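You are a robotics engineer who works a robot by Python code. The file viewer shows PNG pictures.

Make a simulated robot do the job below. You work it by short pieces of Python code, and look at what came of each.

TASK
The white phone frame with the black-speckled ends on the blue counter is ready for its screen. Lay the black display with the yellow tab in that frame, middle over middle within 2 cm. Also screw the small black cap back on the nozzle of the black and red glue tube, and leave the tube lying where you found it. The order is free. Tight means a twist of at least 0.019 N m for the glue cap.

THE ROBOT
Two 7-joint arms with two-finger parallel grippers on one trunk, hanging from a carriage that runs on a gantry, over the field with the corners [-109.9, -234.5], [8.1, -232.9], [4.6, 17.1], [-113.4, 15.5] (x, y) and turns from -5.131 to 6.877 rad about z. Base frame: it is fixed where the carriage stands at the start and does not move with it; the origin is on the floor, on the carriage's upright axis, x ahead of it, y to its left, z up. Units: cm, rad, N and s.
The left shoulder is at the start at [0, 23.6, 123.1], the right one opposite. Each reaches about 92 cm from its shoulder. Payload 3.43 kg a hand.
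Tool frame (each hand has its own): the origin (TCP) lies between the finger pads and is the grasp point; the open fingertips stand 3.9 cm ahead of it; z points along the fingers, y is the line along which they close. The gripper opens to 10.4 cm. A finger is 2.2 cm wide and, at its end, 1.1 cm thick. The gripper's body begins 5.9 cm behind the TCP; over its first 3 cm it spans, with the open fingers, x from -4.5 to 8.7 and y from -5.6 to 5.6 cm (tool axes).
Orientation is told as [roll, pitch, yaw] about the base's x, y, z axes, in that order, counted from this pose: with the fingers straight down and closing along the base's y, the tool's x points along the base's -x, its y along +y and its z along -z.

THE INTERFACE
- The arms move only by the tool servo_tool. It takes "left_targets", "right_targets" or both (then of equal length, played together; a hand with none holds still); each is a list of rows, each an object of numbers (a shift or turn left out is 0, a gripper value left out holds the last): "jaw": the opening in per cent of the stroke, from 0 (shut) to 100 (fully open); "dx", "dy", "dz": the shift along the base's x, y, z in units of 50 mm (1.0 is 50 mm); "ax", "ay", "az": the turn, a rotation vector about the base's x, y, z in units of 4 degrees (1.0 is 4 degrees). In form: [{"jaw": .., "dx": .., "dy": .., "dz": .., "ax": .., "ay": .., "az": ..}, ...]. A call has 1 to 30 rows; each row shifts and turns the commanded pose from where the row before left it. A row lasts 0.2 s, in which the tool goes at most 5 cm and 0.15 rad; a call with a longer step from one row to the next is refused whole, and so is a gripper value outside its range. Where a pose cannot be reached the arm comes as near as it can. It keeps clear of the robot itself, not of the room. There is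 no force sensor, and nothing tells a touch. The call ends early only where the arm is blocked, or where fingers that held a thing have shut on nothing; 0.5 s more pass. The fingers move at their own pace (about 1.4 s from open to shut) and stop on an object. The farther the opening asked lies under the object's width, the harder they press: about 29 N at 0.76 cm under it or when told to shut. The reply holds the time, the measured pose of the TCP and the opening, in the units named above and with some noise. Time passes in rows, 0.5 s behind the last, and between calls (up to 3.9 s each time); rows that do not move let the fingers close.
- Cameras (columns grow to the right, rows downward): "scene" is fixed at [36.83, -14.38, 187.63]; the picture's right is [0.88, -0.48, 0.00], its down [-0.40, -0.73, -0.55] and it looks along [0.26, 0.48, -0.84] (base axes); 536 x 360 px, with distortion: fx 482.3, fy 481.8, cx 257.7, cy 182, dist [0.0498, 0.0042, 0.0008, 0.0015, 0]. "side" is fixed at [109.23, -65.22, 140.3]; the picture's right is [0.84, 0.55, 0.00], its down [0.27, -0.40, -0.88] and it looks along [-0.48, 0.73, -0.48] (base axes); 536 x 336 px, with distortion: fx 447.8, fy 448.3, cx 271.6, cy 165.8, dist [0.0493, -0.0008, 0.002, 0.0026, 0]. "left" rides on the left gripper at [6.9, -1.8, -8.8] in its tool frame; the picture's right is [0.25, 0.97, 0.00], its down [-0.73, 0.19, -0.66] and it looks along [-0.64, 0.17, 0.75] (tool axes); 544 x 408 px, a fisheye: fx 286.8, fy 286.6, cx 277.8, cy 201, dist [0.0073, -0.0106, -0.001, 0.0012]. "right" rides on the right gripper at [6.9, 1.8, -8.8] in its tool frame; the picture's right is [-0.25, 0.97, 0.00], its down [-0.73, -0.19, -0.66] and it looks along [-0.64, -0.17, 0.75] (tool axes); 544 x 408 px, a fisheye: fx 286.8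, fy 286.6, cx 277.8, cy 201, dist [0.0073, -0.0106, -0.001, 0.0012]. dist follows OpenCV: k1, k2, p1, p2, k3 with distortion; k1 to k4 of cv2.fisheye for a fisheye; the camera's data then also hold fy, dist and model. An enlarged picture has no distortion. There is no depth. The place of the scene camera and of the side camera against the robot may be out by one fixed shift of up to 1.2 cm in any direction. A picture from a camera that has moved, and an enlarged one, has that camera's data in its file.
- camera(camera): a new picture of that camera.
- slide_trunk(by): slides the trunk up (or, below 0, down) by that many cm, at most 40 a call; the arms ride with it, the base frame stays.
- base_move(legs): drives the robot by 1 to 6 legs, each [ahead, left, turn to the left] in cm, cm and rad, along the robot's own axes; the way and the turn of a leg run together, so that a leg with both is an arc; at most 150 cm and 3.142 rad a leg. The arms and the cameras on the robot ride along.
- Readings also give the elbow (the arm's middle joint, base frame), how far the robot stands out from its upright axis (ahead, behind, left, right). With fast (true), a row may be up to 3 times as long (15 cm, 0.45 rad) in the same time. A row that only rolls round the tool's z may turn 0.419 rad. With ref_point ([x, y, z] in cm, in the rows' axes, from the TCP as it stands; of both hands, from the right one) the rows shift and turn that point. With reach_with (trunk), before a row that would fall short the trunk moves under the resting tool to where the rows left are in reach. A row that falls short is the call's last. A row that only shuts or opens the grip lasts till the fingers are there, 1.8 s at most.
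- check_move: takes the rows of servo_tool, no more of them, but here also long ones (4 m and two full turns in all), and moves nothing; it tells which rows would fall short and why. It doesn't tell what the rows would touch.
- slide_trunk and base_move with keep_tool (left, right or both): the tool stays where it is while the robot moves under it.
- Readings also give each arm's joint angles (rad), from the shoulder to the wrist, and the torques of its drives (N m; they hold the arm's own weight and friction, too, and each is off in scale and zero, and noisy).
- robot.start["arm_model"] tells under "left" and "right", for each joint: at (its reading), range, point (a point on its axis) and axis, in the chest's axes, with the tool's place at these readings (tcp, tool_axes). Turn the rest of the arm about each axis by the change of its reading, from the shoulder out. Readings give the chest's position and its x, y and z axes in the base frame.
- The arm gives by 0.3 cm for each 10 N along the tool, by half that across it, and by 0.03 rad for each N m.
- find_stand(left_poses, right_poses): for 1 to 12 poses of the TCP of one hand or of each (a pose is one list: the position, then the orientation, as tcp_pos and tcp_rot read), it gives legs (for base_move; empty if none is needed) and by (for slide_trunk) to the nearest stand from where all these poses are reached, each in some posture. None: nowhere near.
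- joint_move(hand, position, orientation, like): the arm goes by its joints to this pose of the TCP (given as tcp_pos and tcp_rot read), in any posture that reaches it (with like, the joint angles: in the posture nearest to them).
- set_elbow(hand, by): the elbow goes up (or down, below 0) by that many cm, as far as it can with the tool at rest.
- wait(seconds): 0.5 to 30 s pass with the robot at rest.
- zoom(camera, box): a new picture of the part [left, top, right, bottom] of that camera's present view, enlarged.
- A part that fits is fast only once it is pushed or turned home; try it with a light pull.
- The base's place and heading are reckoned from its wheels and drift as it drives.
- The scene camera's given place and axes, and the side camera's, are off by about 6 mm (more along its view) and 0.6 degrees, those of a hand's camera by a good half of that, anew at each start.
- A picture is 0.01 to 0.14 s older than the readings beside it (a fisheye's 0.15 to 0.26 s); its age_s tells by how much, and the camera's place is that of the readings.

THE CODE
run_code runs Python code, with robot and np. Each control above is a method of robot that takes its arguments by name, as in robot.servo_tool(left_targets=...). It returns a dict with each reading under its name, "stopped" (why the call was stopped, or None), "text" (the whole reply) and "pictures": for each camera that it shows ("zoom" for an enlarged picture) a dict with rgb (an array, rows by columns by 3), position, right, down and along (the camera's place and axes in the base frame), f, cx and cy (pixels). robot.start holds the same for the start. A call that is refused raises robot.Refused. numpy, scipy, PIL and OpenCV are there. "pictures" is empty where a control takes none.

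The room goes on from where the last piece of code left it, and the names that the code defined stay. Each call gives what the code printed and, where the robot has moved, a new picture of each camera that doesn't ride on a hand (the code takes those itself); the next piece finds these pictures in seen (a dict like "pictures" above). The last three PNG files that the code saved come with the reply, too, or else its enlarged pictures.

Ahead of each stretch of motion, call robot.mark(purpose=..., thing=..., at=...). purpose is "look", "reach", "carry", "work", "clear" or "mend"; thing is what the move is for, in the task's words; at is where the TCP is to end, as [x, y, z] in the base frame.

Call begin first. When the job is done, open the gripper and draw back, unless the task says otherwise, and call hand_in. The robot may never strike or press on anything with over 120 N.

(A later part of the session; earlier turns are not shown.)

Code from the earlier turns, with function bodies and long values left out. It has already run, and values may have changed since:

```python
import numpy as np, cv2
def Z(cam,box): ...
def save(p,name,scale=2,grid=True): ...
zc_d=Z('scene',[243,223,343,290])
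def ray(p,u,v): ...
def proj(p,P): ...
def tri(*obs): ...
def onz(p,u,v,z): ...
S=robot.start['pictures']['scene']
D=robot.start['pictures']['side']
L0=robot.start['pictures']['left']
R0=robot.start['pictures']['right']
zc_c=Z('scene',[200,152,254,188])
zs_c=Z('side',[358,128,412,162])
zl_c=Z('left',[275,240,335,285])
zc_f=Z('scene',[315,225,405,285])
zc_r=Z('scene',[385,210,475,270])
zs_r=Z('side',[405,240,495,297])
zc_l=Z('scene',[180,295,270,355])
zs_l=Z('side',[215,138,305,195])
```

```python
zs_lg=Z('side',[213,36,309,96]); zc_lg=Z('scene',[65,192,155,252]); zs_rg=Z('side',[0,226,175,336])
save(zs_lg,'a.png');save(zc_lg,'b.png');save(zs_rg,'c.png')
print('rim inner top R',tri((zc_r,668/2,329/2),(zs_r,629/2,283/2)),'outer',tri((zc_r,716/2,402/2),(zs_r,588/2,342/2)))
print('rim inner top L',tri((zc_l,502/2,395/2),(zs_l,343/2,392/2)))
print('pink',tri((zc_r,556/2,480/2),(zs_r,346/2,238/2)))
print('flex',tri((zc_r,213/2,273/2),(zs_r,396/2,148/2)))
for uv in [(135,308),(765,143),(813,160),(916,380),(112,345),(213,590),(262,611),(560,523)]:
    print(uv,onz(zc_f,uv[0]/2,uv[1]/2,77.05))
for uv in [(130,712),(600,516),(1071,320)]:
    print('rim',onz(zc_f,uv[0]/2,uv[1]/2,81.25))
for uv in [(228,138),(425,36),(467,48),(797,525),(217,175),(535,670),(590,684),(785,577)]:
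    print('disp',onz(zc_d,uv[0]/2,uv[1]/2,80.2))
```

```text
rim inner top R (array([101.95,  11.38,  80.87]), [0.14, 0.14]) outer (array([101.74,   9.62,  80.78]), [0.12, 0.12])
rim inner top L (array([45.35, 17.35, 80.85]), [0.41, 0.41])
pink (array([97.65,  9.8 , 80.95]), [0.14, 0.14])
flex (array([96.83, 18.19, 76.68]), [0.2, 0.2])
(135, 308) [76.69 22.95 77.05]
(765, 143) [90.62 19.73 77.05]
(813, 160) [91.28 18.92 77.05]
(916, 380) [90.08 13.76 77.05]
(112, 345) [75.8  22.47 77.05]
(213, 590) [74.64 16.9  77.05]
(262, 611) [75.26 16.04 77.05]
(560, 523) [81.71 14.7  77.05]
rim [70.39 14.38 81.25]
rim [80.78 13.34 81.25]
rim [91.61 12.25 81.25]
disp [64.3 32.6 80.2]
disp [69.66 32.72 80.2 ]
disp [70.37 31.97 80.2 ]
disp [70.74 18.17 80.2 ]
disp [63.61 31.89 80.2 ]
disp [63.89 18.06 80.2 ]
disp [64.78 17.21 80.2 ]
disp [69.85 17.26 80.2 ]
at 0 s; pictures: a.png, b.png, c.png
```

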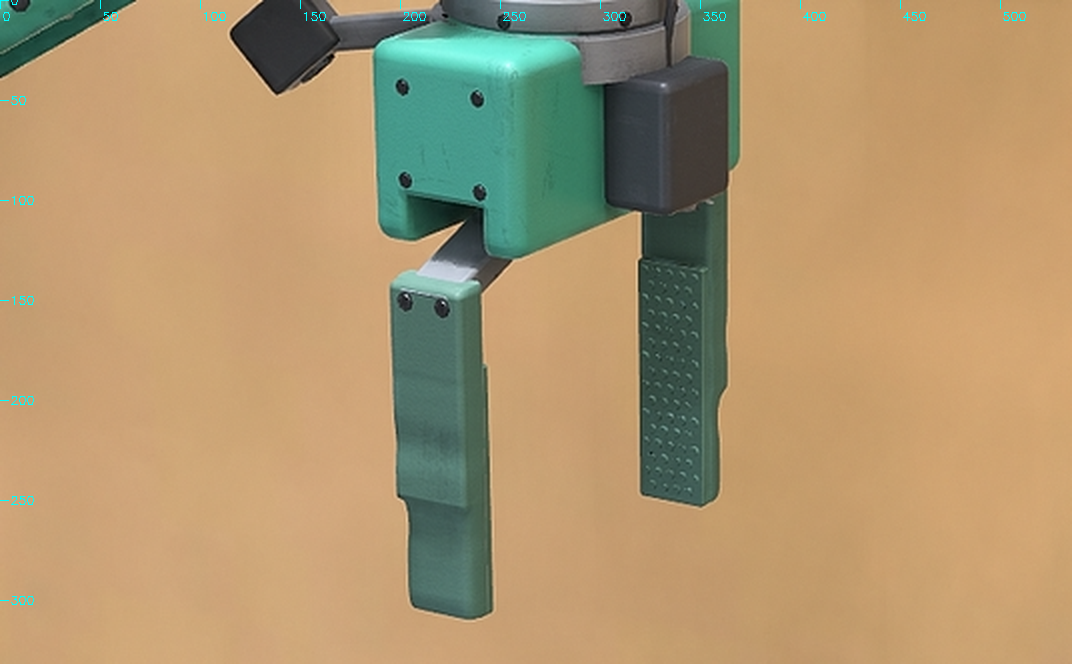

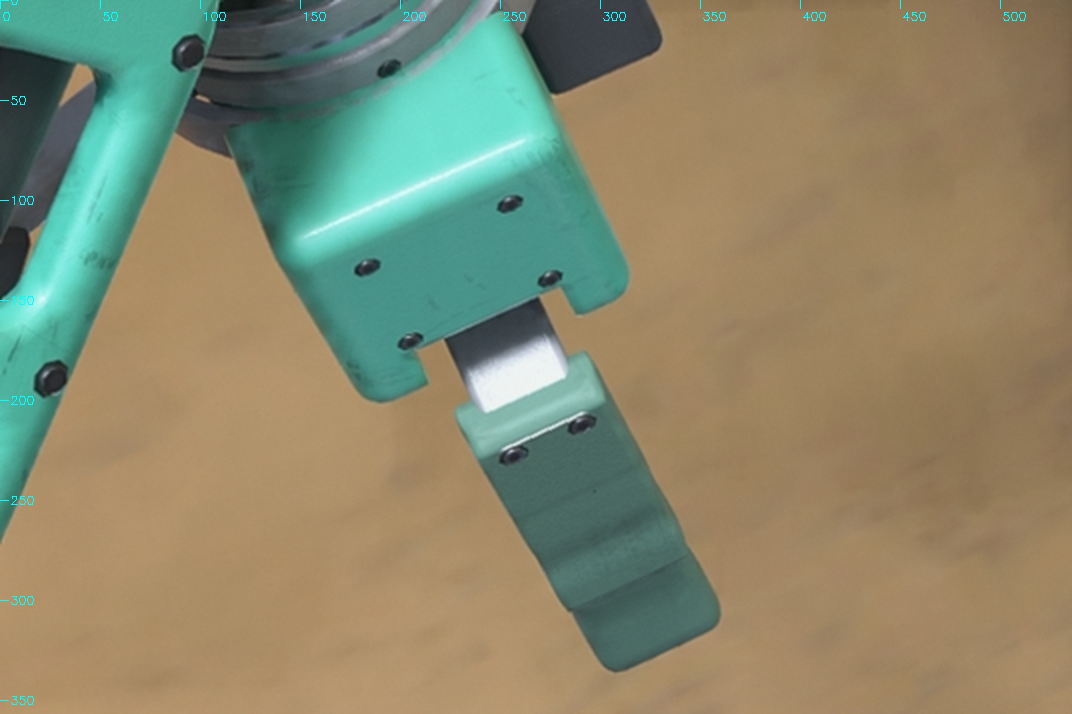

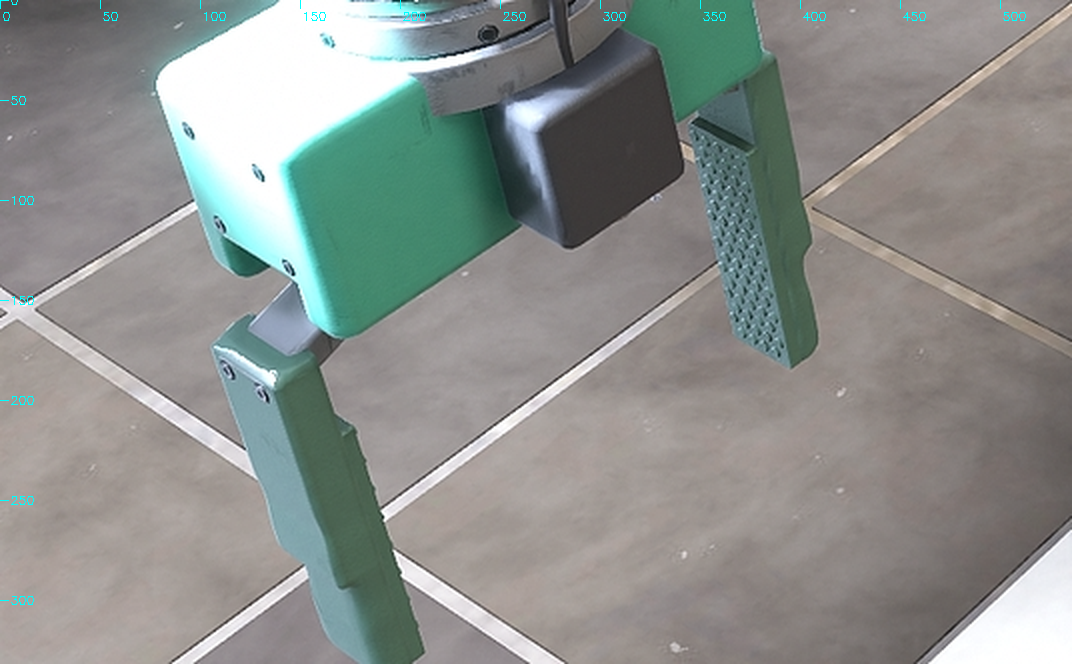

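```python
from scipy.spatial.transform import Rotation as Rot, Slerp
from scipy.optimize import least_squares
R0T=np.diag([-1.,1,-1])
def rpy2R(r): return Rot.from_euler('xyz',r).as_matrix()@R0T
def R2rpy(R): return Rot.from_matrix(R@R0T.T).as_euler('xyz')
def Rz(d): return Rot.from_euler('z',d,degrees=True).as_matrix()
def Ry(d): return Rot.from_euler('y',d,degrees=True).as_matrix()
def Rx(d): return Rot.from_euler('x',d,degrees=True).as_matrix()
def unit(v): v=np.array(v,float); return v/np.linalg.norm(v)
AM=robot.start['arm_model']
def fk(h,q):
    m=AM[h];R=np.eye(3);t=np.zeros(3);pts=[]
    for i in range(7):
        p=np.array(m['point'][i]);a=unit(m['axis'][i]);pts.append(R@p+t)
        Ri=Rot.from_rotvec(a*(q[i]-m['at'][i])).as_matrix()
        t=t+R@(p-Ri@p);R=R@Ri
    return R@np.array(m['tcp'])+t,R@np.array(m['tool_axes']).T,np.array(pts)
def ik(h,P,R,stand,q0=None):
    # stand=(x,y,z,heading deg)
    C=Rz(stand[3]);c=np.array(stand[:3],float)
    Pl=C.T@(np.array(P)-c);Rl=C.T@R
    m=AM[h];lo,hi=np.array(m['range']).T
    q0=np.clip(np.array(m['at'] if q0 is None else q0),lo+1e-3,hi-1e-3)
    def f(q):
        p,r,_=fk(h,q);return np.r_[p-Pl,30*Rot.from_matrix(r@Rl.T).as_rotvec(),0.05*(q-q0)]
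    s=least_squares(f,q0,bounds=(lo,hi));p,r,pts=fk(h,s.x)
    return s.x,float(np.linalg.norm(s.fun[:6])),pts@C.T+c
def pose(st,h): return np.array(st[h+'_tcp_pos'],float),rpy2R(st[h+'_tcp_rot'])
def row(P0,Ra,P1,Rb,jaw=None):
    d=(np.array(P1)-np.array(P0))/5;a=np.degrees(Rot.from_matrix(Rb@Ra.T).as_rotvec())/4
    r=dict(dx=float(d[0]),dy=float(d[1]),dz=float(d[2]),ax=float(a[0]),ay=float(a[1]),az=float(a[2]))
    if jaw is not None:r['jaw']=float(jaw)
    return r
st=robot.start
def cur_stand(st): 
    ca=np.array(st['chest axes']);return (*st['chest position'],np.degrees(np.arctan2(ca[0][1],ca[0][0])))
def chk(h,poses,stand):
    s0=cur_stand(st);C=Rz(s0[3]-stand[3])
    P,R=pose(st,h);rows=[]
    for P1,R1 in poses:
        P1=C@(np.array(P1)-np.array(stand[:3]))+np.array(s0[:3]);R1=C@R1
        rows.append(row(P,R,P1,R1));P,R=P1,R1
    return robot.check_move(**{h+'_targets':rows})['text']
def frame_z(z,xhint):
    z=unit(z);x=unit(np.array(xhint)-z*(z@np.array(xhint)));return np.c_[x,np.cross(z,x),z]
for stand in [(4.5,16.5,123,90),(4.5,16.5,118,82)]:
    print('stand',stand)
    Rt=Rz(-4)@R0T
    print(ik('right',[76.5,58.3,80.5],Rt,stand))
    print(chk('right',[([74,56,97],Rt),([76.5,58.3,80.5],Rt)],stand))
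    for N in ([56,52,98],[50,55,100]):
        a=Rz(-4)@np.array([-np.cos(np.radians(50)),0,np.sin(np.radians(50))])
        RL=frame_z(-a,[0,-1,0]);PL=np.array(N)+a*4
        print(ik('left',PL,RL,stand))
        print(chk('left',[(PL,RL)],stand))
```

```text
stand (4.5, 16.5, 123, 90)
(array([ 0.886,  0.847, -0.228,  1.128,  2.356,  2.237,  3.002]), 4.841199483564847, array([[ 28.09 ,  16.5  , 133.28 ],
       [ 28.09 ,  16.5  , 123.   ],
       [ 37.468,  24.165, 112.289],
       [ 47.101,  32.032, 101.288],
       [ 56.795,  39.955,  99.698],
       [ 76.326,  55.9  , 104.151],
       [ 76.044,  55.81 ,  97.158]]))
right hand would fall short: row 2 (row 2: joint 7 at its end (1 is at the shoulder); short by 8.1 cm and 0.0 rad; another posture of the arm reaches the last pose; with reach_with the robot looks for a place from which the rows are in reach)
(array([-0.924,  1.205, -0.227,  1.   ,  2.862,  2.093,  3.002]), 17.56145902816631, array([[-19.09 ,  16.5  , 133.28 ],
       [-19.09 ,  16.5  , 123.   ],
       [ -7.045,  25.597, 117.219],
       [  5.322,  34.938, 111.285],
       [ 15.342,  42.5  , 112.604],
       [ 34.119,  56.679, 122.725],
       [ 37.224,  55.369, 116.59 ]]))
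left hand would fall short: row 1 (row 1: joint 3, 6 at its end (1 is at the shoulder); short by 94.9 cm and 0.698 rad; the last pose is in reach with the trunk moved by -5.0 cm; with reach_with the robot looks for a place from which the rows are in reach)
(array([-0.849,  1.17 , -0.227,  1.089,  2.862,  2.17 ,  3.002]), 13.930972932896985, array([[-19.09 ,  16.5  , 133.28 ],
       [-19.09 ,  16.5  , 123.   ],
       [ -7.921,  26.335, 116.693],
       [  3.547,  36.434, 110.219],
       [ 12.905,  44.667, 112.211],
       [ 30.131,  59.834, 123.582],
       [ 33.45 ,  58.526, 117.56 ]]))
left hand would fall short: row 1 (row 1: joint 3, 6 at its end (1 is at the shoulder); short by 89.2 cm and 0.698 rad; the last pose is in reach with the trunk moved by -15.0 cm; with reach_with the robot looks for a place from which the rows are in reach)
stand (4.5, 16.5, 118, 82)
(array([ 0.704,  0.95 , -0.228,  1.081,  2.294,  2.32 ,  3.002]), 4.548041953069876, array([[ 27.86 ,  13.217, 128.28 ],
       [ 27.86 ,  13.217, 118.   ],
       [ 37.684,  21.961, 108.596],
       [ 47.777,  30.938,  98.937],
       [ 57.181,  39.309,  98.064],
       [ 75.802,  55.866, 103.95 ],
       [ 75.603,  55.766,  96.953]]))
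right hand would fall short: row 2 (row 2: joint 7 at its end (1 is at the shoulder); short by 7.8 cm and 0.0 rad; another posture of the arm reaches the last pose; with reach_with the robot looks for a place from which the rows are in reach)
(array([-0.805,  1.249, -0.227,  1.021,  2.862,  2.166,  3.002]), 16.954000849501423, array([[-18.86 ,  19.783, 128.28 ],
       [-18.86 ,  19.783, 118.   ],
       [ -6.44 ,  28.773, 112.885],
       [  6.315,  38.005, 107.64 ],
       [ 16.394,  45.294, 109.782],
       [ 34.875,  58.669, 121.429],
       [ 38.121,  57.112, 115.425]]))
left hand would fall short: row 1 (row 1: joint 3, 6 at its end (1 is at the shoulder); short by 90.3 cm and 0.716 rad; the last pose is in reach with the trunk moved by -10.0 cm; with reach_with the robot looks for a place from which the rows are in reach)
(array([-0.761,  1.165, -0.227,  1.265,  2.664,  2.414,  3.002]), 13.347863772661492, array([[-18.86 ,  19.783, 128.28 ],
       [-18.86 ,  19.783, 118.   ],
       [ -7.223,  29.011, 111.624],
       [  4.727,  38.487, 105.079],
       [ 14.086,  45.901, 109.173],
       [ 30.281,  58.743, 124.303],
       [ 33.458,  57.623, 118.167]]))
left hand would fall short: row 1 (row 1: joint 3, 6 at its end (1 is at the shoulder); short by 84.5 cm and 0.698 rad; the last pose is in reach with the trunk moved by -15.0 cm; with reach_with the robot looks for a place from which the rows are in reach)
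at 0 s; pictures: scene, side
```

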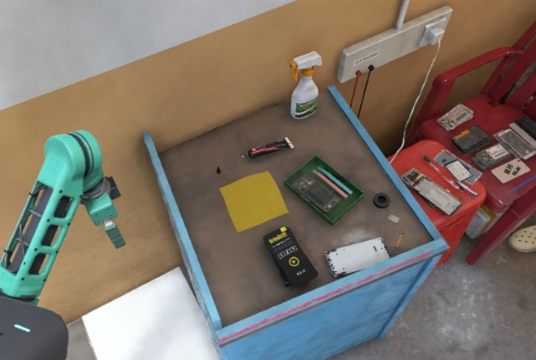

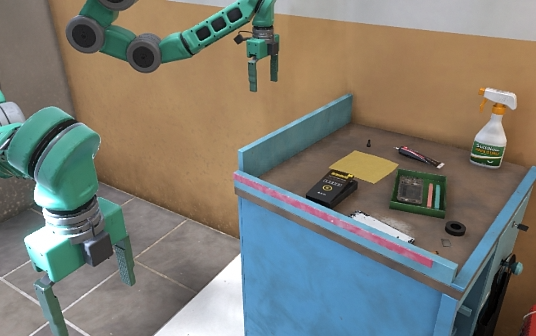

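```python
def ik(h,P,R,stand,q0=None,it=200):
    C=Rz(stand[3]);c=np.array(stand[:3],float)
    Pl=C.T@(np.array(P)-c);Rl=C.T@R
    m=AM[h];lo,hi=np.array(m['range']).T;lo=lo.copy();hi=hi.copy();lo[6]=-99;hi[6]=99
    q=np.array(m['at'] if q0 is None else q0,float)
    def f(q):
        p,r,_=fk(h,q);return np.r_[p-Pl,30*Rot.from_matrix(r@Rl.T).as_rotvec()]
    for k in range(it):
        e=f(q)
        if np.linalg.norm(e)<0.01:break
        J=np.array([(f(q+1e-4*np.eye(7)[i])-e)/1e-4 for i in range(7)]).T
        for _ in range(3):
            dq=-J.T@np.linalg.solve(J@J.T+1.0*np.eye(6),e)
            bad=((q<=lo+1e-6)&(dq<0))|((q>=hi-1e-6)&(dq>0))
            if not bad.any():break
            J[:,bad]=0
        dq*=min(1,0.15/max(1e-9,np.abs(dq).max()));q=np.clip(q+dq,lo,hi)
    p,r,pts=fk(h,q)
    return q,round(float(np.linalg.norm(f(q))),2),pts@C.T+c
print(robot.find_stand(right_poses=[[76.5,58.3,80.5,*R2rpy(Rz(176)@R0T)]])['text'])
for stand in [(4.5,16.5,123,85),(4.5,16.5,118,75)]:
    print('stand',stand)
    Rt=Rz(-4)@Ry(-10)@Rz(180)@R0T
    G=np.array([76.5,58.3,77.8])
    q,e,pts=ik('right',G-2.8*Rt[:,2],Rt,stand);print('R grasp',q,e,pts[2:6].round(0).tolist())
    for N,el,az in (([56,52,96],50,-4),([52,55,98],45,10),([54,54,96],40,15)):
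        a=Rz(az)@np.array([-np.cos(np.radians(el)),0,np.sin(np.radians(el))])
        Rh=Rz(az)@Ry(el-6-10)@Rz(180)@R0T;Ph=np.array(N)-3*a-2.8*Rh[:,2]
        q1,e,pts=ik('right',Ph,Rh,stand,q);print('R hold',q1,e,pts[2:6].round(0).tolist())
        print(chk('right',[([74,56,97],Rt),(G-2.8*Rt[:,2],Rt),([74,56,92],Rt),(Ph,Rh)],stand))
        RL=frame_z(-a,[-1,0,0]);PL=np.array(N)+a*4
        q2,e,pts=ik('left',PL,RL,stand);print('L',q2,e,pts[2:6].round(0).tolist())
        C=Rz(stand[3])
        print(chk('left',[(C@np.array([58,23,100-123])+stand[:3],C@R0T),(PL,RL)],stand))
print(onz(R0,20,290,0),onz(R0,5,255,0),onz(R0,100,55,0),onz(R0,250,285,0))
print('white box',tri((S,537/3,801/3),(L0,682/2,138/2)))
```

```text
legs: [[4.27, 17.12, 0.0], [0.0, 0.0, 1.571]]
by: -20.0
stand (4.5, 16.5, 123, 85)
R grasp [ 0.7    0.827 -0.175  1.024  2.402  1.896  0.239] 0.0 [[36.0, 23.0, 112.0], [45.0, 32.0, 101.0], [54.0, 41.0, 99.0], [72.0, 59.0, 102.0]]
R hold [ 0.782  0.155  1.509  0.035  2.313  2.862 -0.37 ] 1.38 [[30.0, 16.0, 107.0], [42.0, 26.0, 112.0], [51.0, 34.0, 110.0], [71.0, 51.0, 113.0]]
right hand would fall short: row 4 (row 4: joint 4, 6 at its end (1 is at the shoulder); short by 1.6 cm and 0.087 rad; the last pose is in reach with the trunk moved by 5.0 cm; with reach_with the robot looks for a place from which the rows are in reach)
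L [-1.004  1.133 -0.297  1.098  2.862  1.624  2.253] 5.31 [[-6.0, 25.0, 116.0], [7.0, 32.0, 108.0], [18.0, 38.0, 109.0], [39.0, 49.0, 118.0]]
left hand would fall short: row 2 (row 2: the arm would meet the other arm; short by 19.3 cm and 0.419 rad; the last pose is in reach with the trunk moved by -15.0 cm; with reach_with the robot looks for a place from which the rows are in reach)
R hold [ 0.629  0.177  1.54   0.035  2.213  2.862 -0.481] 2.42 [[30.0, 17.0, 107.0], [40.0, 28.0, 113.0], [48.0, 38.0, 112.0], [65.0, 57.0, 116.0]]
right hand would fall short: row 4 (row 4: joint 4, 6 at its end (1 is at the shoulder); short by 3.1 cm and 0.122 rad; the last pose is in reach with the trunk moved by 5.0 cm; with reach_with the robot looks for a place from which the rows are in reach)
L [-0.957  0.979 -0.281  1.332  2.862  1.557  2.132] 2.65 [[-7.0, 25.0, 114.0], [4.0, 32.0, 104.0], [15.0, 38.0, 106.0], [35.0, 50.0, 117.0]]
left hand would fall short: row 2 (row 2: the arm would meet the other arm; short by 14.1 cm and 0.367 rad; the last pose is in reach with the trunk moved by -15.0 cm; with reach_with the robot looks for a place from which the rows are in reach)
R hold [ 0.636  0.21   1.499  0.035  2.106  2.862 -0.621] 0.85 [[30.0, 17.0, 107.0], [40.0, 29.0, 113.0], [49.0, 38.0, 112.0], [65.0, 57.0, 116.0]]
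right hand would fall short: row 4 (row 4: joint 4, 6 at its end (1 is at the shoulder); short by 1.1 cm and 0.035 rad; the last pose is in reach with the trunk moved by 5.0 cm; with reach_with the robot looks for a place from which the rows are in reach)
L [-1.008  0.918 -0.287  1.339  2.862  1.34   2.186] 2.61 [[-8.0, 24.0, 113.0], [4.0, 30.0, 102.0], [15.0, 36.0, 104.0], [36.0, 47.0, 113.0]]
left hand would fall short: row 2 (row 2: the arm would meet the other arm; short by 15.4 cm and 0.401 rad; the last pose is in reach with the trunk moved by -15.0 cm; with reach_with the robot looks for a place from which the rows are in reach)
stand (4.5, 16.5, 118, 75)
R grasp [ 0.489  1.011 -0.188  0.862  2.389  1.915  0.264] 0.0 [[37.0, 20.0, 109.0], [46.0, 31.0, 101.0], [55.0, 40.0, 99.0], [72.0, 59.0, 102.0]]
R hold [ 0.562  0.375  1.356  0.035  2.351  2.862 -0.285] 2.8 [[32.0, 14.0, 103.0], [43.0, 25.0, 109.0], [52.0, 33.0, 108.0], [71.0, 50.0, 113.0]]
right hand would fall short: row 4 (row 4: joint 4, 6 at its end (1 is at the shoulder); short by 3.3 cm and 0.157 rad; the last pose is in reach with the trunk moved by 10.0 cm; with reach_with the robot looks for a place from which the rows are in reach)
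L [-0.853  1.124 -0.282  1.202  2.862  1.739  2.24 ] 2.8 [[-5.0, 29.0, 111.0], [8.0, 35.0, 103.0], [19.0, 41.0, 105.0], [40.0, 51.0, 117.0]]
left hand would fall short: row 2 (row 2: the arm would meet the other arm; short by 10.6 cm and 0.244 rad; the last pose is in reach with the trunk moved by 15.0 cm; with reach_with the robot looks for a place from which the rows are in reach)
R hold [ 0.418  0.443  1.332  0.035  2.243  2.862 -0.414] 4.01 [[32.0, 16.0, 103.0], [41.0, 28.0, 110.0], [49.0, 37.0, 110.0], [65.0, 57.0, 116.0]]
right hand would fall short: row 4 (row 4: joint 4, 6 at its end (1 is at the shoulder); short by 5.0 cm and 0.175 rad; the last pose is in reach with the trunk moved by 10.0 cm; with reach_with the robot looks for a place from which the rows are in reach)
L [-0.804  0.942 -0.227  1.433  2.862  1.674  2.112] 0.26 [[-7.0, 29.0, 108.0], [5.0, 35.0, 99.0], [16.0, 41.0, 102.0], [34.0, 52.0, 116.0]]
left hand would fall short: row 2 (row 2: the arm would meet the other arm; short by 5.8 cm and 0.157 rad; the last pose is in reach with the trunk moved by 10.0 cm; with reach_with the robot looks for a place from which the rows are in reach)
R hold [ 0.424  0.458  1.307  0.035  2.13   2.862 -0.562] 2.58 [[32.0, 16.0, 103.0], [41.0, 28.0, 110.0], [49.0, 37.0, 109.0], [65.0, 57.0, 115.0]]
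right hand would fall short: row 4 (row 4: joint 4, 6 at its end (1 is at the shoulder); short by 3.1 cm and 0.122 rad; the last pose is in reach with the trunk moved by 5.0 cm; with reach_with the robot looks for a place from which the rows are in reach)
L [-0.856  0.871 -0.227  1.451  2.862  1.469  2.15 ] 0.33 [[-7.0, 28.0, 108.0], [4.0, 34.0, 97.0], [15.0, 39.0, 100.0], [35.0, 49.0, 112.0]]
left hand would fall short: row 2 (row 2: the arm would meet the other arm; short by 7.1 cm and 0.192 rad; the last pose is in reach with the trunk moved by 10.0 cm; with reach_with the robot looks for a place from which the rows are in reach)
[ 201.39 -390.83    0.  ] [ 143.49 -332.24    0.  ] [  51.37 -108.82   -0.  ] [210.69 -97.3    0.  ]
white box (array([ 47.82,  77.8 , -11.45]), [0.62, 0.62])
at 0 s; pictures: scene, side
```

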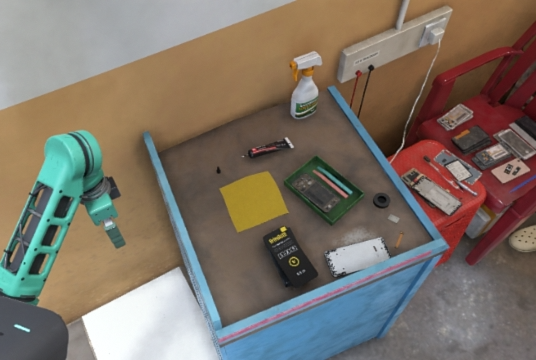

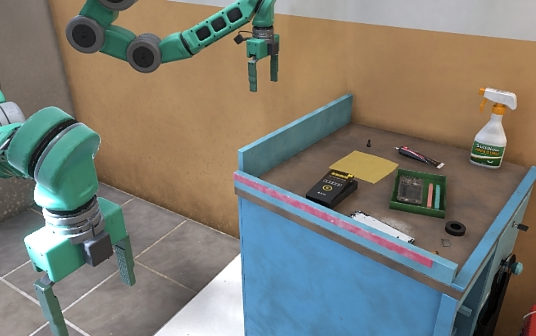

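```python
from scipy.optimize import minimize
def rv(a,t):
    K=np.array([[0,-a[2],a[1]],[a[2],0,-a[0]],[-a[1],a[0],0]]);return np.eye(3)+np.sin(t)*K+(1-np.cos(t))*K@K
MM={h:dict(p=np.array(AM[h]['point']),a=np.array([unit(a) for a in AM[h]['axis']]),at=np.array(AM[h]['at']),tcp=np.array(AM[h]['tcp']),T=Rot.from_matrix(np.array(AM[h]['tool_axes']).T).as_matrix(),rng=np.array(AM[h]['range'])) for h in AM}
def fk(h,q):
    m=MM[h];R=np.eye(3);t=np.zeros(3);pts=[]
    for i in range(7):
        p=m['p'][i];pts.append(R@p+t);Ri=rv(m['a'][i],q[i]-m['at'][i]);t=t+R@(p-Ri@p);R=R@Ri
    return R@m['tcp']+t,R@m['T'],np.array(pts)
def fkw(h,q,stand):
    C=Rz(stand[3]);c=np.array(stand[:3],float);p,R,pts=fk(h,q);return C@p+c,C@R,pts@C.T+c
def segd(a,b,c,d):
    A=a+np.linspace(0,1,12)[:,None]*(b-a);B=c+np.linspace(0,1,12)[:,None]*(d-c)
    return np.linalg.norm(A[:,None]-B[None],axis=2).min()
def solve(head,tz,pitch,elmin,mar=0.15):
    stand=(4.3,16.8,tz,head)
    at=np.array([-np.cos(np.radians(pitch+6)),0,-np.sin(np.radians(pitch+6))])
    def parts(x):
        pr,Rr,ptr=fkw('right',x[:7],stand);pl,Rl,ptl=fkw('left',x[7:],stand)
        a=Rr@at;N=pr+Rr[:,2]*2.8+3*a
        return pr,Rr,ptr,pl,Rl,ptl,a,N
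    def cost(x):
        pr,Rr,ptr,pl,Rl,ptl,a,N=parts(x)
        c=np.r_[(pl+4*Rl[:,2]-N)*3,(Rl[:,2]+a)*150,0.03*(N-[74,58,85])]
        pen=[max(0,elmin-np.degrees(np.arcsin(a[2]))),max(0,ptr[5][1]-60),max(0,ptl[5][1]-61),max(0,N[1]-58),max(0,95-N[2]),max(0,99-ptr[3][2]),
             max(0,19-segd(ptr[3],ptr[5],pl-7*Rl[:,2],ptl[5])),max(0,22-segd(ptr[1],ptr[3],ptl[3],ptl[5])),30*max(0,-0.9-x[7])]
        return np.r_[c,pen]
    lo=np.r_[MM['right']['rng'][:,0],MM['left']['rng'][:,0]]+mar;hi=np.r_[MM['right']['rng'][:,1],MM['left']['rng'][:,1]]-mar
    x0=np.clip(np.r_[0.4,0.4,0.6,0.9,2.2,2.6,-0.4,-0.8,0.9,0.2,1.0,2.5,2.2,2.1],lo+1e-3,hi-1e-3)
    s=least_squares(cost,x0,bounds=(lo,hi),max_nfev=150)
    pr,Rr,ptr,pl,Rl,ptl,a,N=parts(s.x)
    print(head,tz,pitch,elmin,'N',N.round(0),'a',a.round(2),'Rz',Rr[:,2].round(2),'res',np.linalg.norm(s.fun[:6]).round(2),s.fun[9:].round(1),'\n   qR',s.x[:7].round(2),'qL',s.x[7:].round(2))
    return s.x
for head,tz in ((75,120),(82,126),(90,132)):
    for pitch in (0,12):
        for elmin in (40,88):
            solve(head,tz,pitch,elmin)
```

```text
75 120 0 40 N [55. 58. 95.] a [-0.67 -0.36  0.65] Rz [-0.66  0.21 -0.72] res 0.03 [0.  0.  0.  0.  0.  0.  0.1 0.  0. ] 
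   qR [ 0.55  0.55  0.97  0.18  2.71  2.71 -0.46] qL [-0.88  0.9  -0.23  1.31  2.71  1.33  2.53]
75 120 0 88 N [44. 55. 80.] a [-0.3  -0.05  0.95] Rz [-0.9  -0.15 -0.4 ] res 0.04 [15.5  0.   0.   0.  15.   0.   0.1  0.   0. ] 
   qR [ 0.43  1.21 -0.3   0.18  2.71  2.71 -0.46] qL [-0.8   0.71  0.12  0.96  2.67  1.82 -0.27]
75 120 12 40 N [52. 54. 95.] a [-0.53 -0.14  0.83] Rz [-0.63  0.24 -0.74] res 0.03 [0.  0.  0.  0.  0.  0.  0.1 0.  0. ] 
   qR [ 0.58  0.16  1.4   0.18  2.71  2.71 -0.17] qL [-0.86  1.03 -0.23  1.23  2.71  1.75  2.85]
75 120 12 88 N [47. 59. 86.] a [-0.19 -0.03  0.98] Rz [-0.87 -0.1  -0.49] res 1.14 [9.1 1.3 0.  0.7 8.7 0.  1.6 0.  0. ] 
   qR [ 0.43  1.34 -0.3   0.18  2.71  2.71 -0.37] qL [-0.79  1.42 -0.23  0.38  2.71  1.66 -2.85]
82 126 0 40 N [46. 58. 95.] a [-0.59 -0.35  0.72] Rz [-0.72  0.09 -0.69] res 0.01 [0.  0.  0.  0.  0.  0.  0.  0.  0.1] 
   qR [ 0.57  0.17  1.26  0.18  2.71  2.71 -0.42] qL [-0.9   0.72 -0.23  1.51  2.71  1.46 -2.85]
82 126 0 88 N [42. 55. 83.] a [-0.24 -0.03  0.97] Rz [-0.92 -0.17 -0.34] res 0.47 [12.1  0.   0.   0.  12.4  0.   0.5  0.8  0. ] 
   qR [ 0.55  1.13 -0.3   0.18  2.71  2.71 -0.5 ] qL [-0.88  0.91 -0.1   0.86  2.71  1.73 -0.05]
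82 126 12 40 N [47. 55. 96.] a [-0.46 -0.11  0.88] Rz [-0.7   0.15 -0.7 ] res 0.05 [0.  0.  0.  0.  0.  0.  0.1 0.  0. ] 
   qR [ 0.64 -0.06  1.51  0.18  2.71  2.71 -0.18] qL [-0.9   0.96 -0.23  1.25  2.71  1.81 -2.77]
82 126 12 88 N [42. 59. 87.] a [-0.11 -0.03  0.99] Rz [-0.89 -0.21 -0.41] res 2.7 [4.3 4.4 0.  1.4 8.1 0.  2.2 1.3 0. ] 
   qR [ 0.48  1.23 -0.3   0.18  2.71  2.71 -0.44] qL [-0.84  1.38 -0.23  0.33  2.7   1.63 -2.74]
90 132 0 40 N [35. 57. 96.] a [-0.51 -0.31  0.81] Rz [-0.76 -0.09 -0.64] res 0.02 [0.  0.  0.  0.  0.  0.  0.  0.  0.1] 
   qR [ 0.56 -0.19  1.51  0.18  2.71  2.71 -0.36] qL [-0.9   0.54 -0.23  1.71  2.71  1.66  0.46]
90 132 0 88 N [38. 55. 85.] a [-0.17 -0.02  0.98] Rz [-0.93 -0.24 -0.28] res 1.21 [ 8.1  1.1  0.   0.  10.   0.   0.9  2.   1.3] 
   qR [ 0.64  1.04 -0.3   0.18  2.71  2.71 -0.55] qL [-0.94  0.98 -0.22  0.81  2.71  1.69 -2.84]
90 132 12 40 N [40. 58. 98.] a [-0.39 -0.1   0.91] Rz [-0.75  0.   -0.66] res 0.03 [0.  0.  0.  0.  0.  0.  0.1 0.  0. ] 
   qR [ 0.65 -0.14  1.5   0.18  2.71  2.71 -0.17] qL [-0.9   0.91 -0.23  1.24  2.71  1.88 -2.85]
90 132 12 88 N [35. 59. 87.] a [-0.03  0.04  1.  ] Rz [-0.89 -0.33 -0.32] res 3.37 [0.5 6.9 0.  1.  7.7 0.  2.6 2.3 0. ] 
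   qR [ 0.53  1.1  -0.3   0.18  2.71  2.71 -0.49] qL [-0.89  1.29 -0.23  0.33  2.69  1.67  1.94]
at 0 s; pictures: none, as the robot has not moved
```

```python
for head,tz in ((62,118),(68,123),(72,123)):
    for pitch in (15,22):
        stand=(4.3,16.8,tz,head)
        Rt=Rz(-4)@Ry(-pitch)@Rz(180)@R0T;G=np.array([77.3,59,77.3])
        q,e,pts=ik('right',G-3.1*Rt[:,2],Rt,stand);print('grasp',q.round(2),e,'dist',np.linalg.norm(pts[5]-pts[1]).round(1))
        solve(head,tz,pitch,45,0.28)
```

```text
grasp [ 0.22  1.28 -0.2   0.4   2.48  1.55  0.52] 1.82 dist 70.6
62 118 15 45 N [53. 59. 94.] a [-0.62 -0.35  0.7 ] Rz [-0.47  0.11 -0.88] res 0.61 [0.7 0.  0.  1.  0.8 0.  2.1 0.  0. ] 
   qR [ 0.18  0.83  0.64  0.31  2.58  2.58 -0.32] qL [-0.69  0.72 -0.05  1.44  2.58  1.58 -2.54]
grasp [ 0.18  1.36 -0.25  0.27  2.41  1.39  0.67] 0.6 dist 70.6
62 118 22 45 N [ 43.  58. 101.] a [-0.66 -0.24  0.71] Rz [-0.35  0.27 -0.9 ] res 0.07 [0.  0.  0.  0.  0.  0.  0.2 0.  0. ] 
   qR [0.06 0.21 1.38 0.47 2.58 2.58 0.1 ] qL [-0.57  0.68 -0.17  1.92  2.58  2.02  2.72]
grasp [ 0.33  1.2  -0.2   0.4   2.5   1.46  0.56] 1.0 dist 70.6
68 123 15 45 N [36. 58. 96.] a [-0.6  -0.37  0.71] Rz [-0.46  0.03 -0.89] res 0.11 [0.  0.  0.  0.  0.  0.  0.4 0.  0. ] 
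   qR [ 0.05  0.1   1.38  0.35  2.58  2.58 -0.14] qL [-0.65  0.39 -0.17  2.04  2.58  1.77 -2.18]
grasp [ 0.3   1.19 -0.29  0.51  2.4   1.42  0.64] 0.01 dist 70.4
68 123 22 45 N [ 36.  58. 101.] a [-0.63 -0.32  0.71] Rz [-0.38  0.22 -0.9 ] res 0.08 [0.  0.  0.  0.  0.  0.  0.3 0.  0. ] 
   qR [ 0.05 -0.08  1.38  0.77  2.58  2.58  0.09] qL [-0.62  0.48 -0.17  2.07  2.58  1.94 -2.01]
grasp [ 0.41  1.16 -0.27  0.56  2.48  1.54  0.51] 0.01 dist 70.2
72 123 15 45 N [38. 58. 95.] a [-0.58 -0.4   0.71] Rz [-0.47  0.03 -0.88] res 0.27 [0.1 0.  0.  0.5 0.3 0.  0.9 0.  0. ] 
   qR [ 0.15  0.08  1.38  0.35  2.58  2.58 -0.21] qL [-0.73  0.45 -0.17  1.91  2.58  1.68  1.98]
grasp [ 0.38  1.01 -0.25  0.78  2.36  1.57  0.53] 0.0 dist 68.9
72 123 22 45 N [33. 49. 95.] a [-0.64 -0.3   0.71] Rz [-0.37  0.23 -0.9 ] res 0.06 [0.  0.  0.  0.  0.  0.  0.2 0.  0. ] 
   qR [ 0.14 -0.63  1.38  1.32  2.58  2.58  0.1 ] qL [-0.79  0.23 -0.17  2.24  2.58  1.83 -1.88]
at 0 s; pictures: none, as the robot has not moved
```

```python
def chk2(pl,pr,stand):
    s0=cur_stand(st);C=Rz(s0[3]-stand[3]);kw={}
    for h,poses in (('left',pl),('right',pr)):
        P,R=pose(st,h);rows=[]
        for P1,R1 in poses:
            P1=C@(np.array(P1)-np.array(stand[:3]))+np.array(s0[:3]);R1=C@R1
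            rows.append(row(P,R,P1,R1));P,R=P1,R1
        kw[h+'_targets']=rows
    return robot.check_move(**kw)['text']
for head,tz,pitch in ((75,123,18),(73,120,18)):
    stand=(4.3,16.8,tz,head)
    Rt=Rz(-4)@Ry(-pitch)@Rz(180)@R0T;G=np.array([77.3,59,77.3])
    q,e,pts=ik('right',G-3.1*Rt[:,2],Rt,stand);print('grasp',q.round(2),e,'dist',np.linalg.norm(pts[5]-pts[1]).round(1))
    x=solve(head,tz,pitch,45,0.19)
    x[13]=2.7
    pr,Rr,ptr=fkw('right',x[:7],stand);pl,Rl,ptl=fkw('left',x[7:],stand)
    print(ptr.round(0).tolist(),ptl.round(0).tolist(),Rl[:,0],Rr[:,0])
    C=Rz(head);pre=(pl-9*Rl[:,2],Rl)
    PLs=[(C@np.array([58,23,100-123])+stand[:3],C@R0T),(pl,Rl),(pl,Rl),(pl,Rl),(pl,Rl)]+[(pl,Rl@Rz(d)) for d in (80,160,240,315)]
    PRs=[([74,56,92],Rt),(G-3.1*Rt[:,2],Rt),([74,56,90],Rt),(pr+7*Rl[:,2],Rr),(pr,Rr)]+[(pr,Rr)]*4
    print(chk2(PLs,PRs,stand))
```

```text
grasp [ 0.46  0.99 -0.24  0.82  2.39  1.64  0.45] 0.0 dist 68.6
75 123 18 45 N [46. 56. 97.] a [-0.48 -0.09  0.87] Rz [-0.6   0.14 -0.79] res 0.04 [0.  0.  0.  0.  0.  0.  0.1 0.  0. ] 
   qR [ 0.43  0.07  1.47  0.22  2.67  2.67 -0.02] qL [-0.77  0.94 -0.23  1.38  2.67  1.97 -2.62]
[[27.0, 11.0, 133.0], [27.0, 11.0, 123.0], [28.0, 12.0, 107.0], [38.0, 24.0, 110.0], [46.0, 34.0, 109.0], [62.0, 53.0, 114.0], [58.0, 54.0, 108.0]] [[-18.0, 23.0, 133.0], [-18.0, 23.0, 123.0], [-7.0, 30.0, 113.0], [4.0, 37.0, 104.0], [15.0, 43.0, 106.0], [34.0, 54.0, 119.0], [37.0, 55.0, 113.0]] [-0.659 -0.62  -0.426] [ 0.797  0.031 -0.603]
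every row is in reach
grasp [ 0.42  1.01 -0.22  0.83  2.36  1.72  0.41] 0.0 dist 68.4
73 120 18 45 N [48. 56. 96.] a [-0.51 -0.09  0.86] Rz [-0.57  0.19 -0.8 ] res 0.04 [0.  0.  0.  0.  0.  0.  0.1 0.  0. ] 
   qR [ 0.43  0.11  1.47  0.22  2.67  2.67 -0.01] qL [-0.77  0.97 -0.23  1.38  2.67  1.95  2.81]
[[27.0, 10.0, 130.0], [27.0, 10.0, 120.0], [28.0, 11.0, 104.0], [39.0, 23.0, 108.0], [47.0, 33.0, 107.0], [64.0, 51.0, 113.0], [60.0, 53.0, 107.0]] [[-18.0, 24.0, 130.0], [-18.0, 24.0, 120.0], [-7.0, 30.0, 111.0], [5.0, 37.0, 101.0], [16.0, 43.0, 105.0], [35.0, 53.0, 118.0], [39.0, 54.0, 112.0]] [-0.668 -0.584 -0.46 ] [ 0.813  0.018 -0.582]
every row is in reach
at 0 s; pictures: scene, side
```

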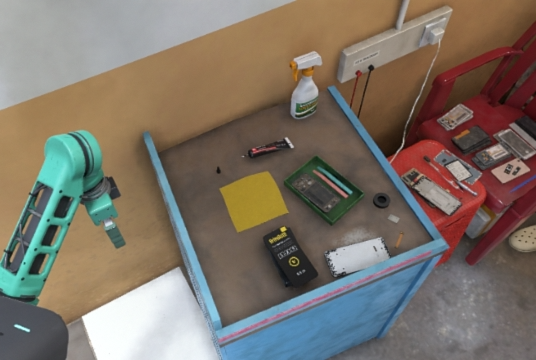

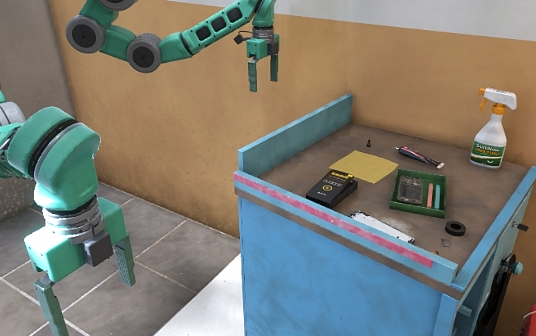

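```python
def ZS(cam,box):
    r=robot.zoom(camera=cam,box=[int(round(b)) for b in box]);p=r['pictures']['zoom'];p['st']={k:v for k,v in r.items() if k not in('pictures','text')};return p
CAMT={'left':(np.array([6.9,-1.8,-8.8]),np.array([[.25,.97,0],[-.73,.19,-.66],[-.64,.17,.75]])),'right':(np.array([6.9,1.8,-8.8]),np.array([[-.25,.97,0],[-.73,-.19,-.66],[-.64,-.17,.75]]))}
r=robot.camera(camera='left');print(r.keys());print(r['text'])
lf1=ZS('left',[100,85,220,245]);lf2=ZS('left',[335,135,455,295])
def dots(p,pts,col=(255,0,0),scale=2):
    q=dict(p);a=p['rgb'].copy()
    for u,v in proj(p,pts):
        if abs(u)<1e4 and abs(v)<1e4: cv2.circle(a,(int(round(u*16)),int(round(v*16))),24,col,-1,cv2.LINE_AA,4)
    q['rgb']=a;return q
P,R=pose(st,'left')
pts=[P+R@np.array([x,y,z]) for x in(-1.1,1.1) for y in(-5.2,5.2) for z in (3.9,0,-2.5)]
save(dots(lf1,pts),'a.png');save(dots(lf2,pts),'b.png')
for p in (L0,lf1,lf2,r['pictures']['left']):
    print(R.T@(p['position']-P),R.T@p['along'],R.T@p['right'],p['f'],p['cx'],p['cy'],p['rgb'].shape)
```

```text
dict_keys(['stopped', 'text', 'taken', 'pictures'])
taken
[ 6.767 -1.907 -8.723] [-0.634  0.166  0.755] [0.253 0.967 0.   ] 286.8 277.8 201.0 (408, 544, 3)
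[ 6.767 -1.907 -8.723] [-0.634  0.166  0.755] [0.253 0.967 0.   ] 803.6 661.3 400.6 (544, 544, 3)
[ 6.767 -1.907 -8.723] [-0.634  0.166  0.755] [0.253 0.967 0.   ] 818.9 -115.0 221.2 (544, 544, 3)
[ 6.767 -1.907 -8.723] [-0.634  0.166  0.755] [0.253 0.967 0.   ] 286.8 277.8 201.0 (408, 544, 3)
at 0 s; pictures: a.png, b.png
```

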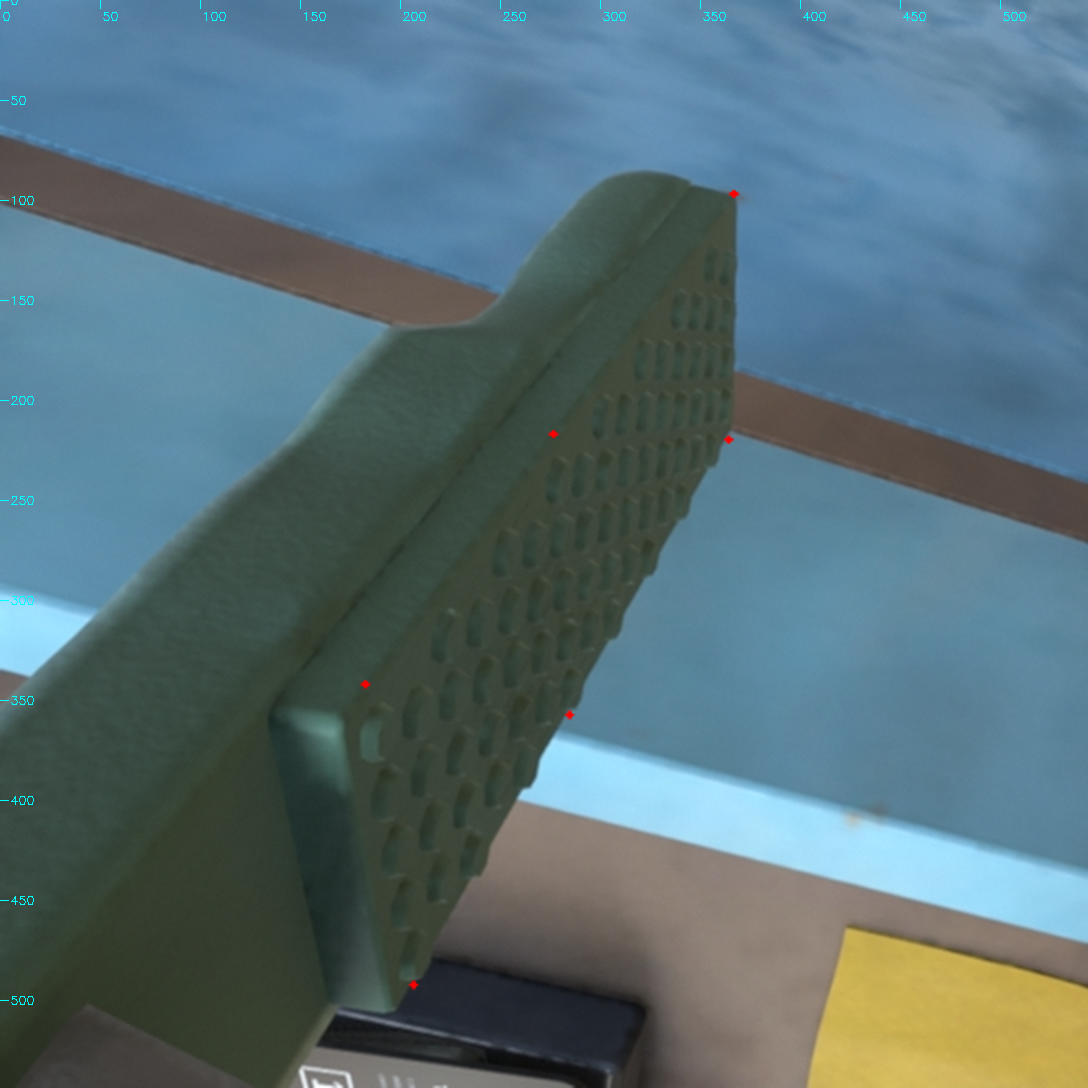

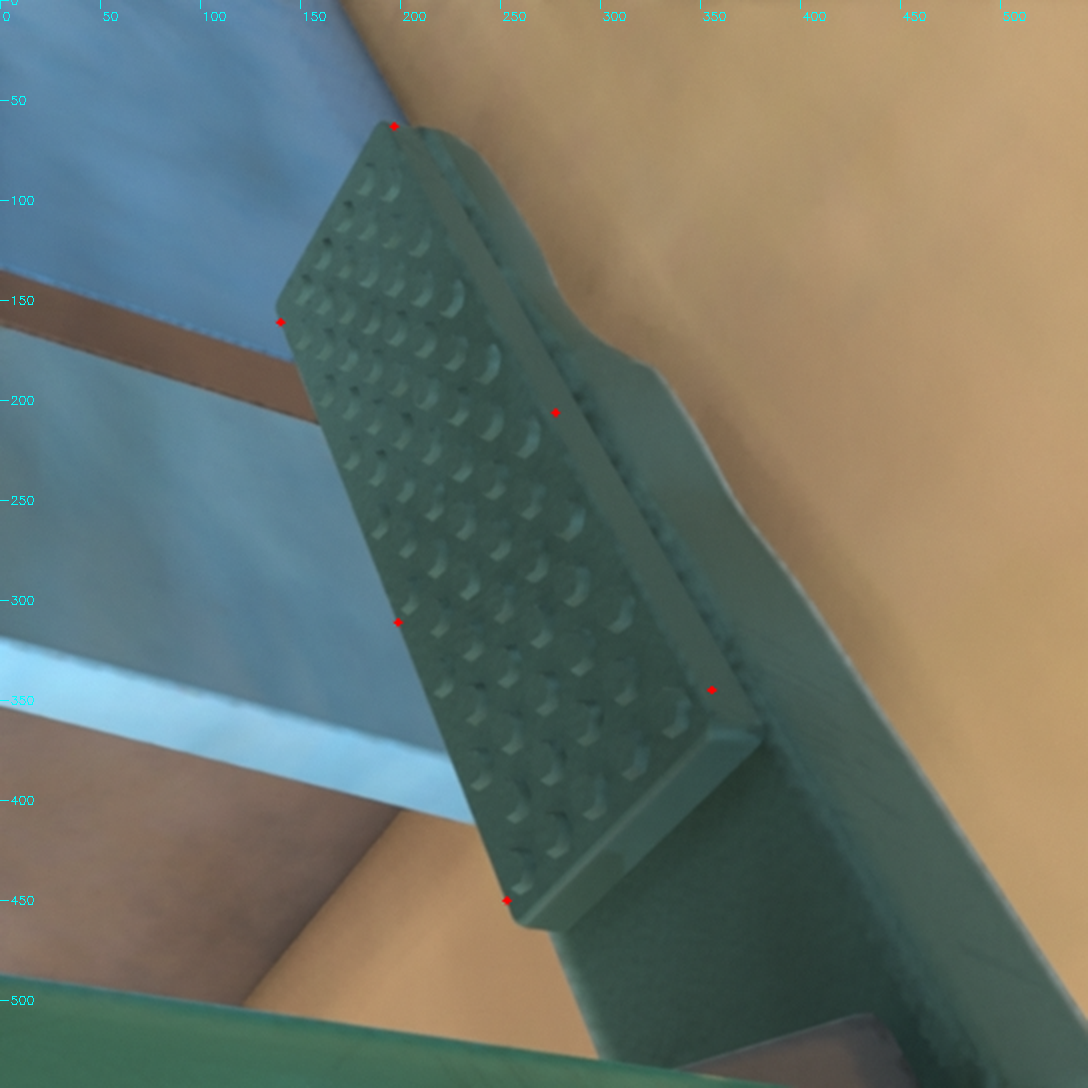

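```python
def ZS(cam,box):
    p=robot.zoom(camera=cam,box=[int(round(b)) for b in box])['pictures']['zoom'];p['st']={k:v for k,v in st.items() if k not in('pictures','text','arm_model')};p['cam']=cam;return p
def CAM(cam):
    p=robot.camera(camera=cam)['pictures'][cam];p['st']={k:v for k,v in st.items() if k not in('pictures','text','arm_model')};p['cam']=cam;return p
rf1=ZS('right',[95,135,215,295]);rf2=ZS('right',[335,85,455,245])
P,R=pose(st,'right')
pts=[P+R@np.array([x,y,z]) for x in(-1.1,1.1) for y in(-5.2,5.2) for z in (3.9,0,-2.5)]
save(dots(rf1,pts),'a.png');save(dots(rf2,pts),'b.png')
p=rf1;print(R.T@(p['position']-P),R.T@p['along'],R.T@p['right'])
```

```text
[ 7.027  1.748 -8.845] [-0.637 -0.165  0.753] [-0.252  0.968 -0.002]
at 0 s; pictures: a.png, b.png
```

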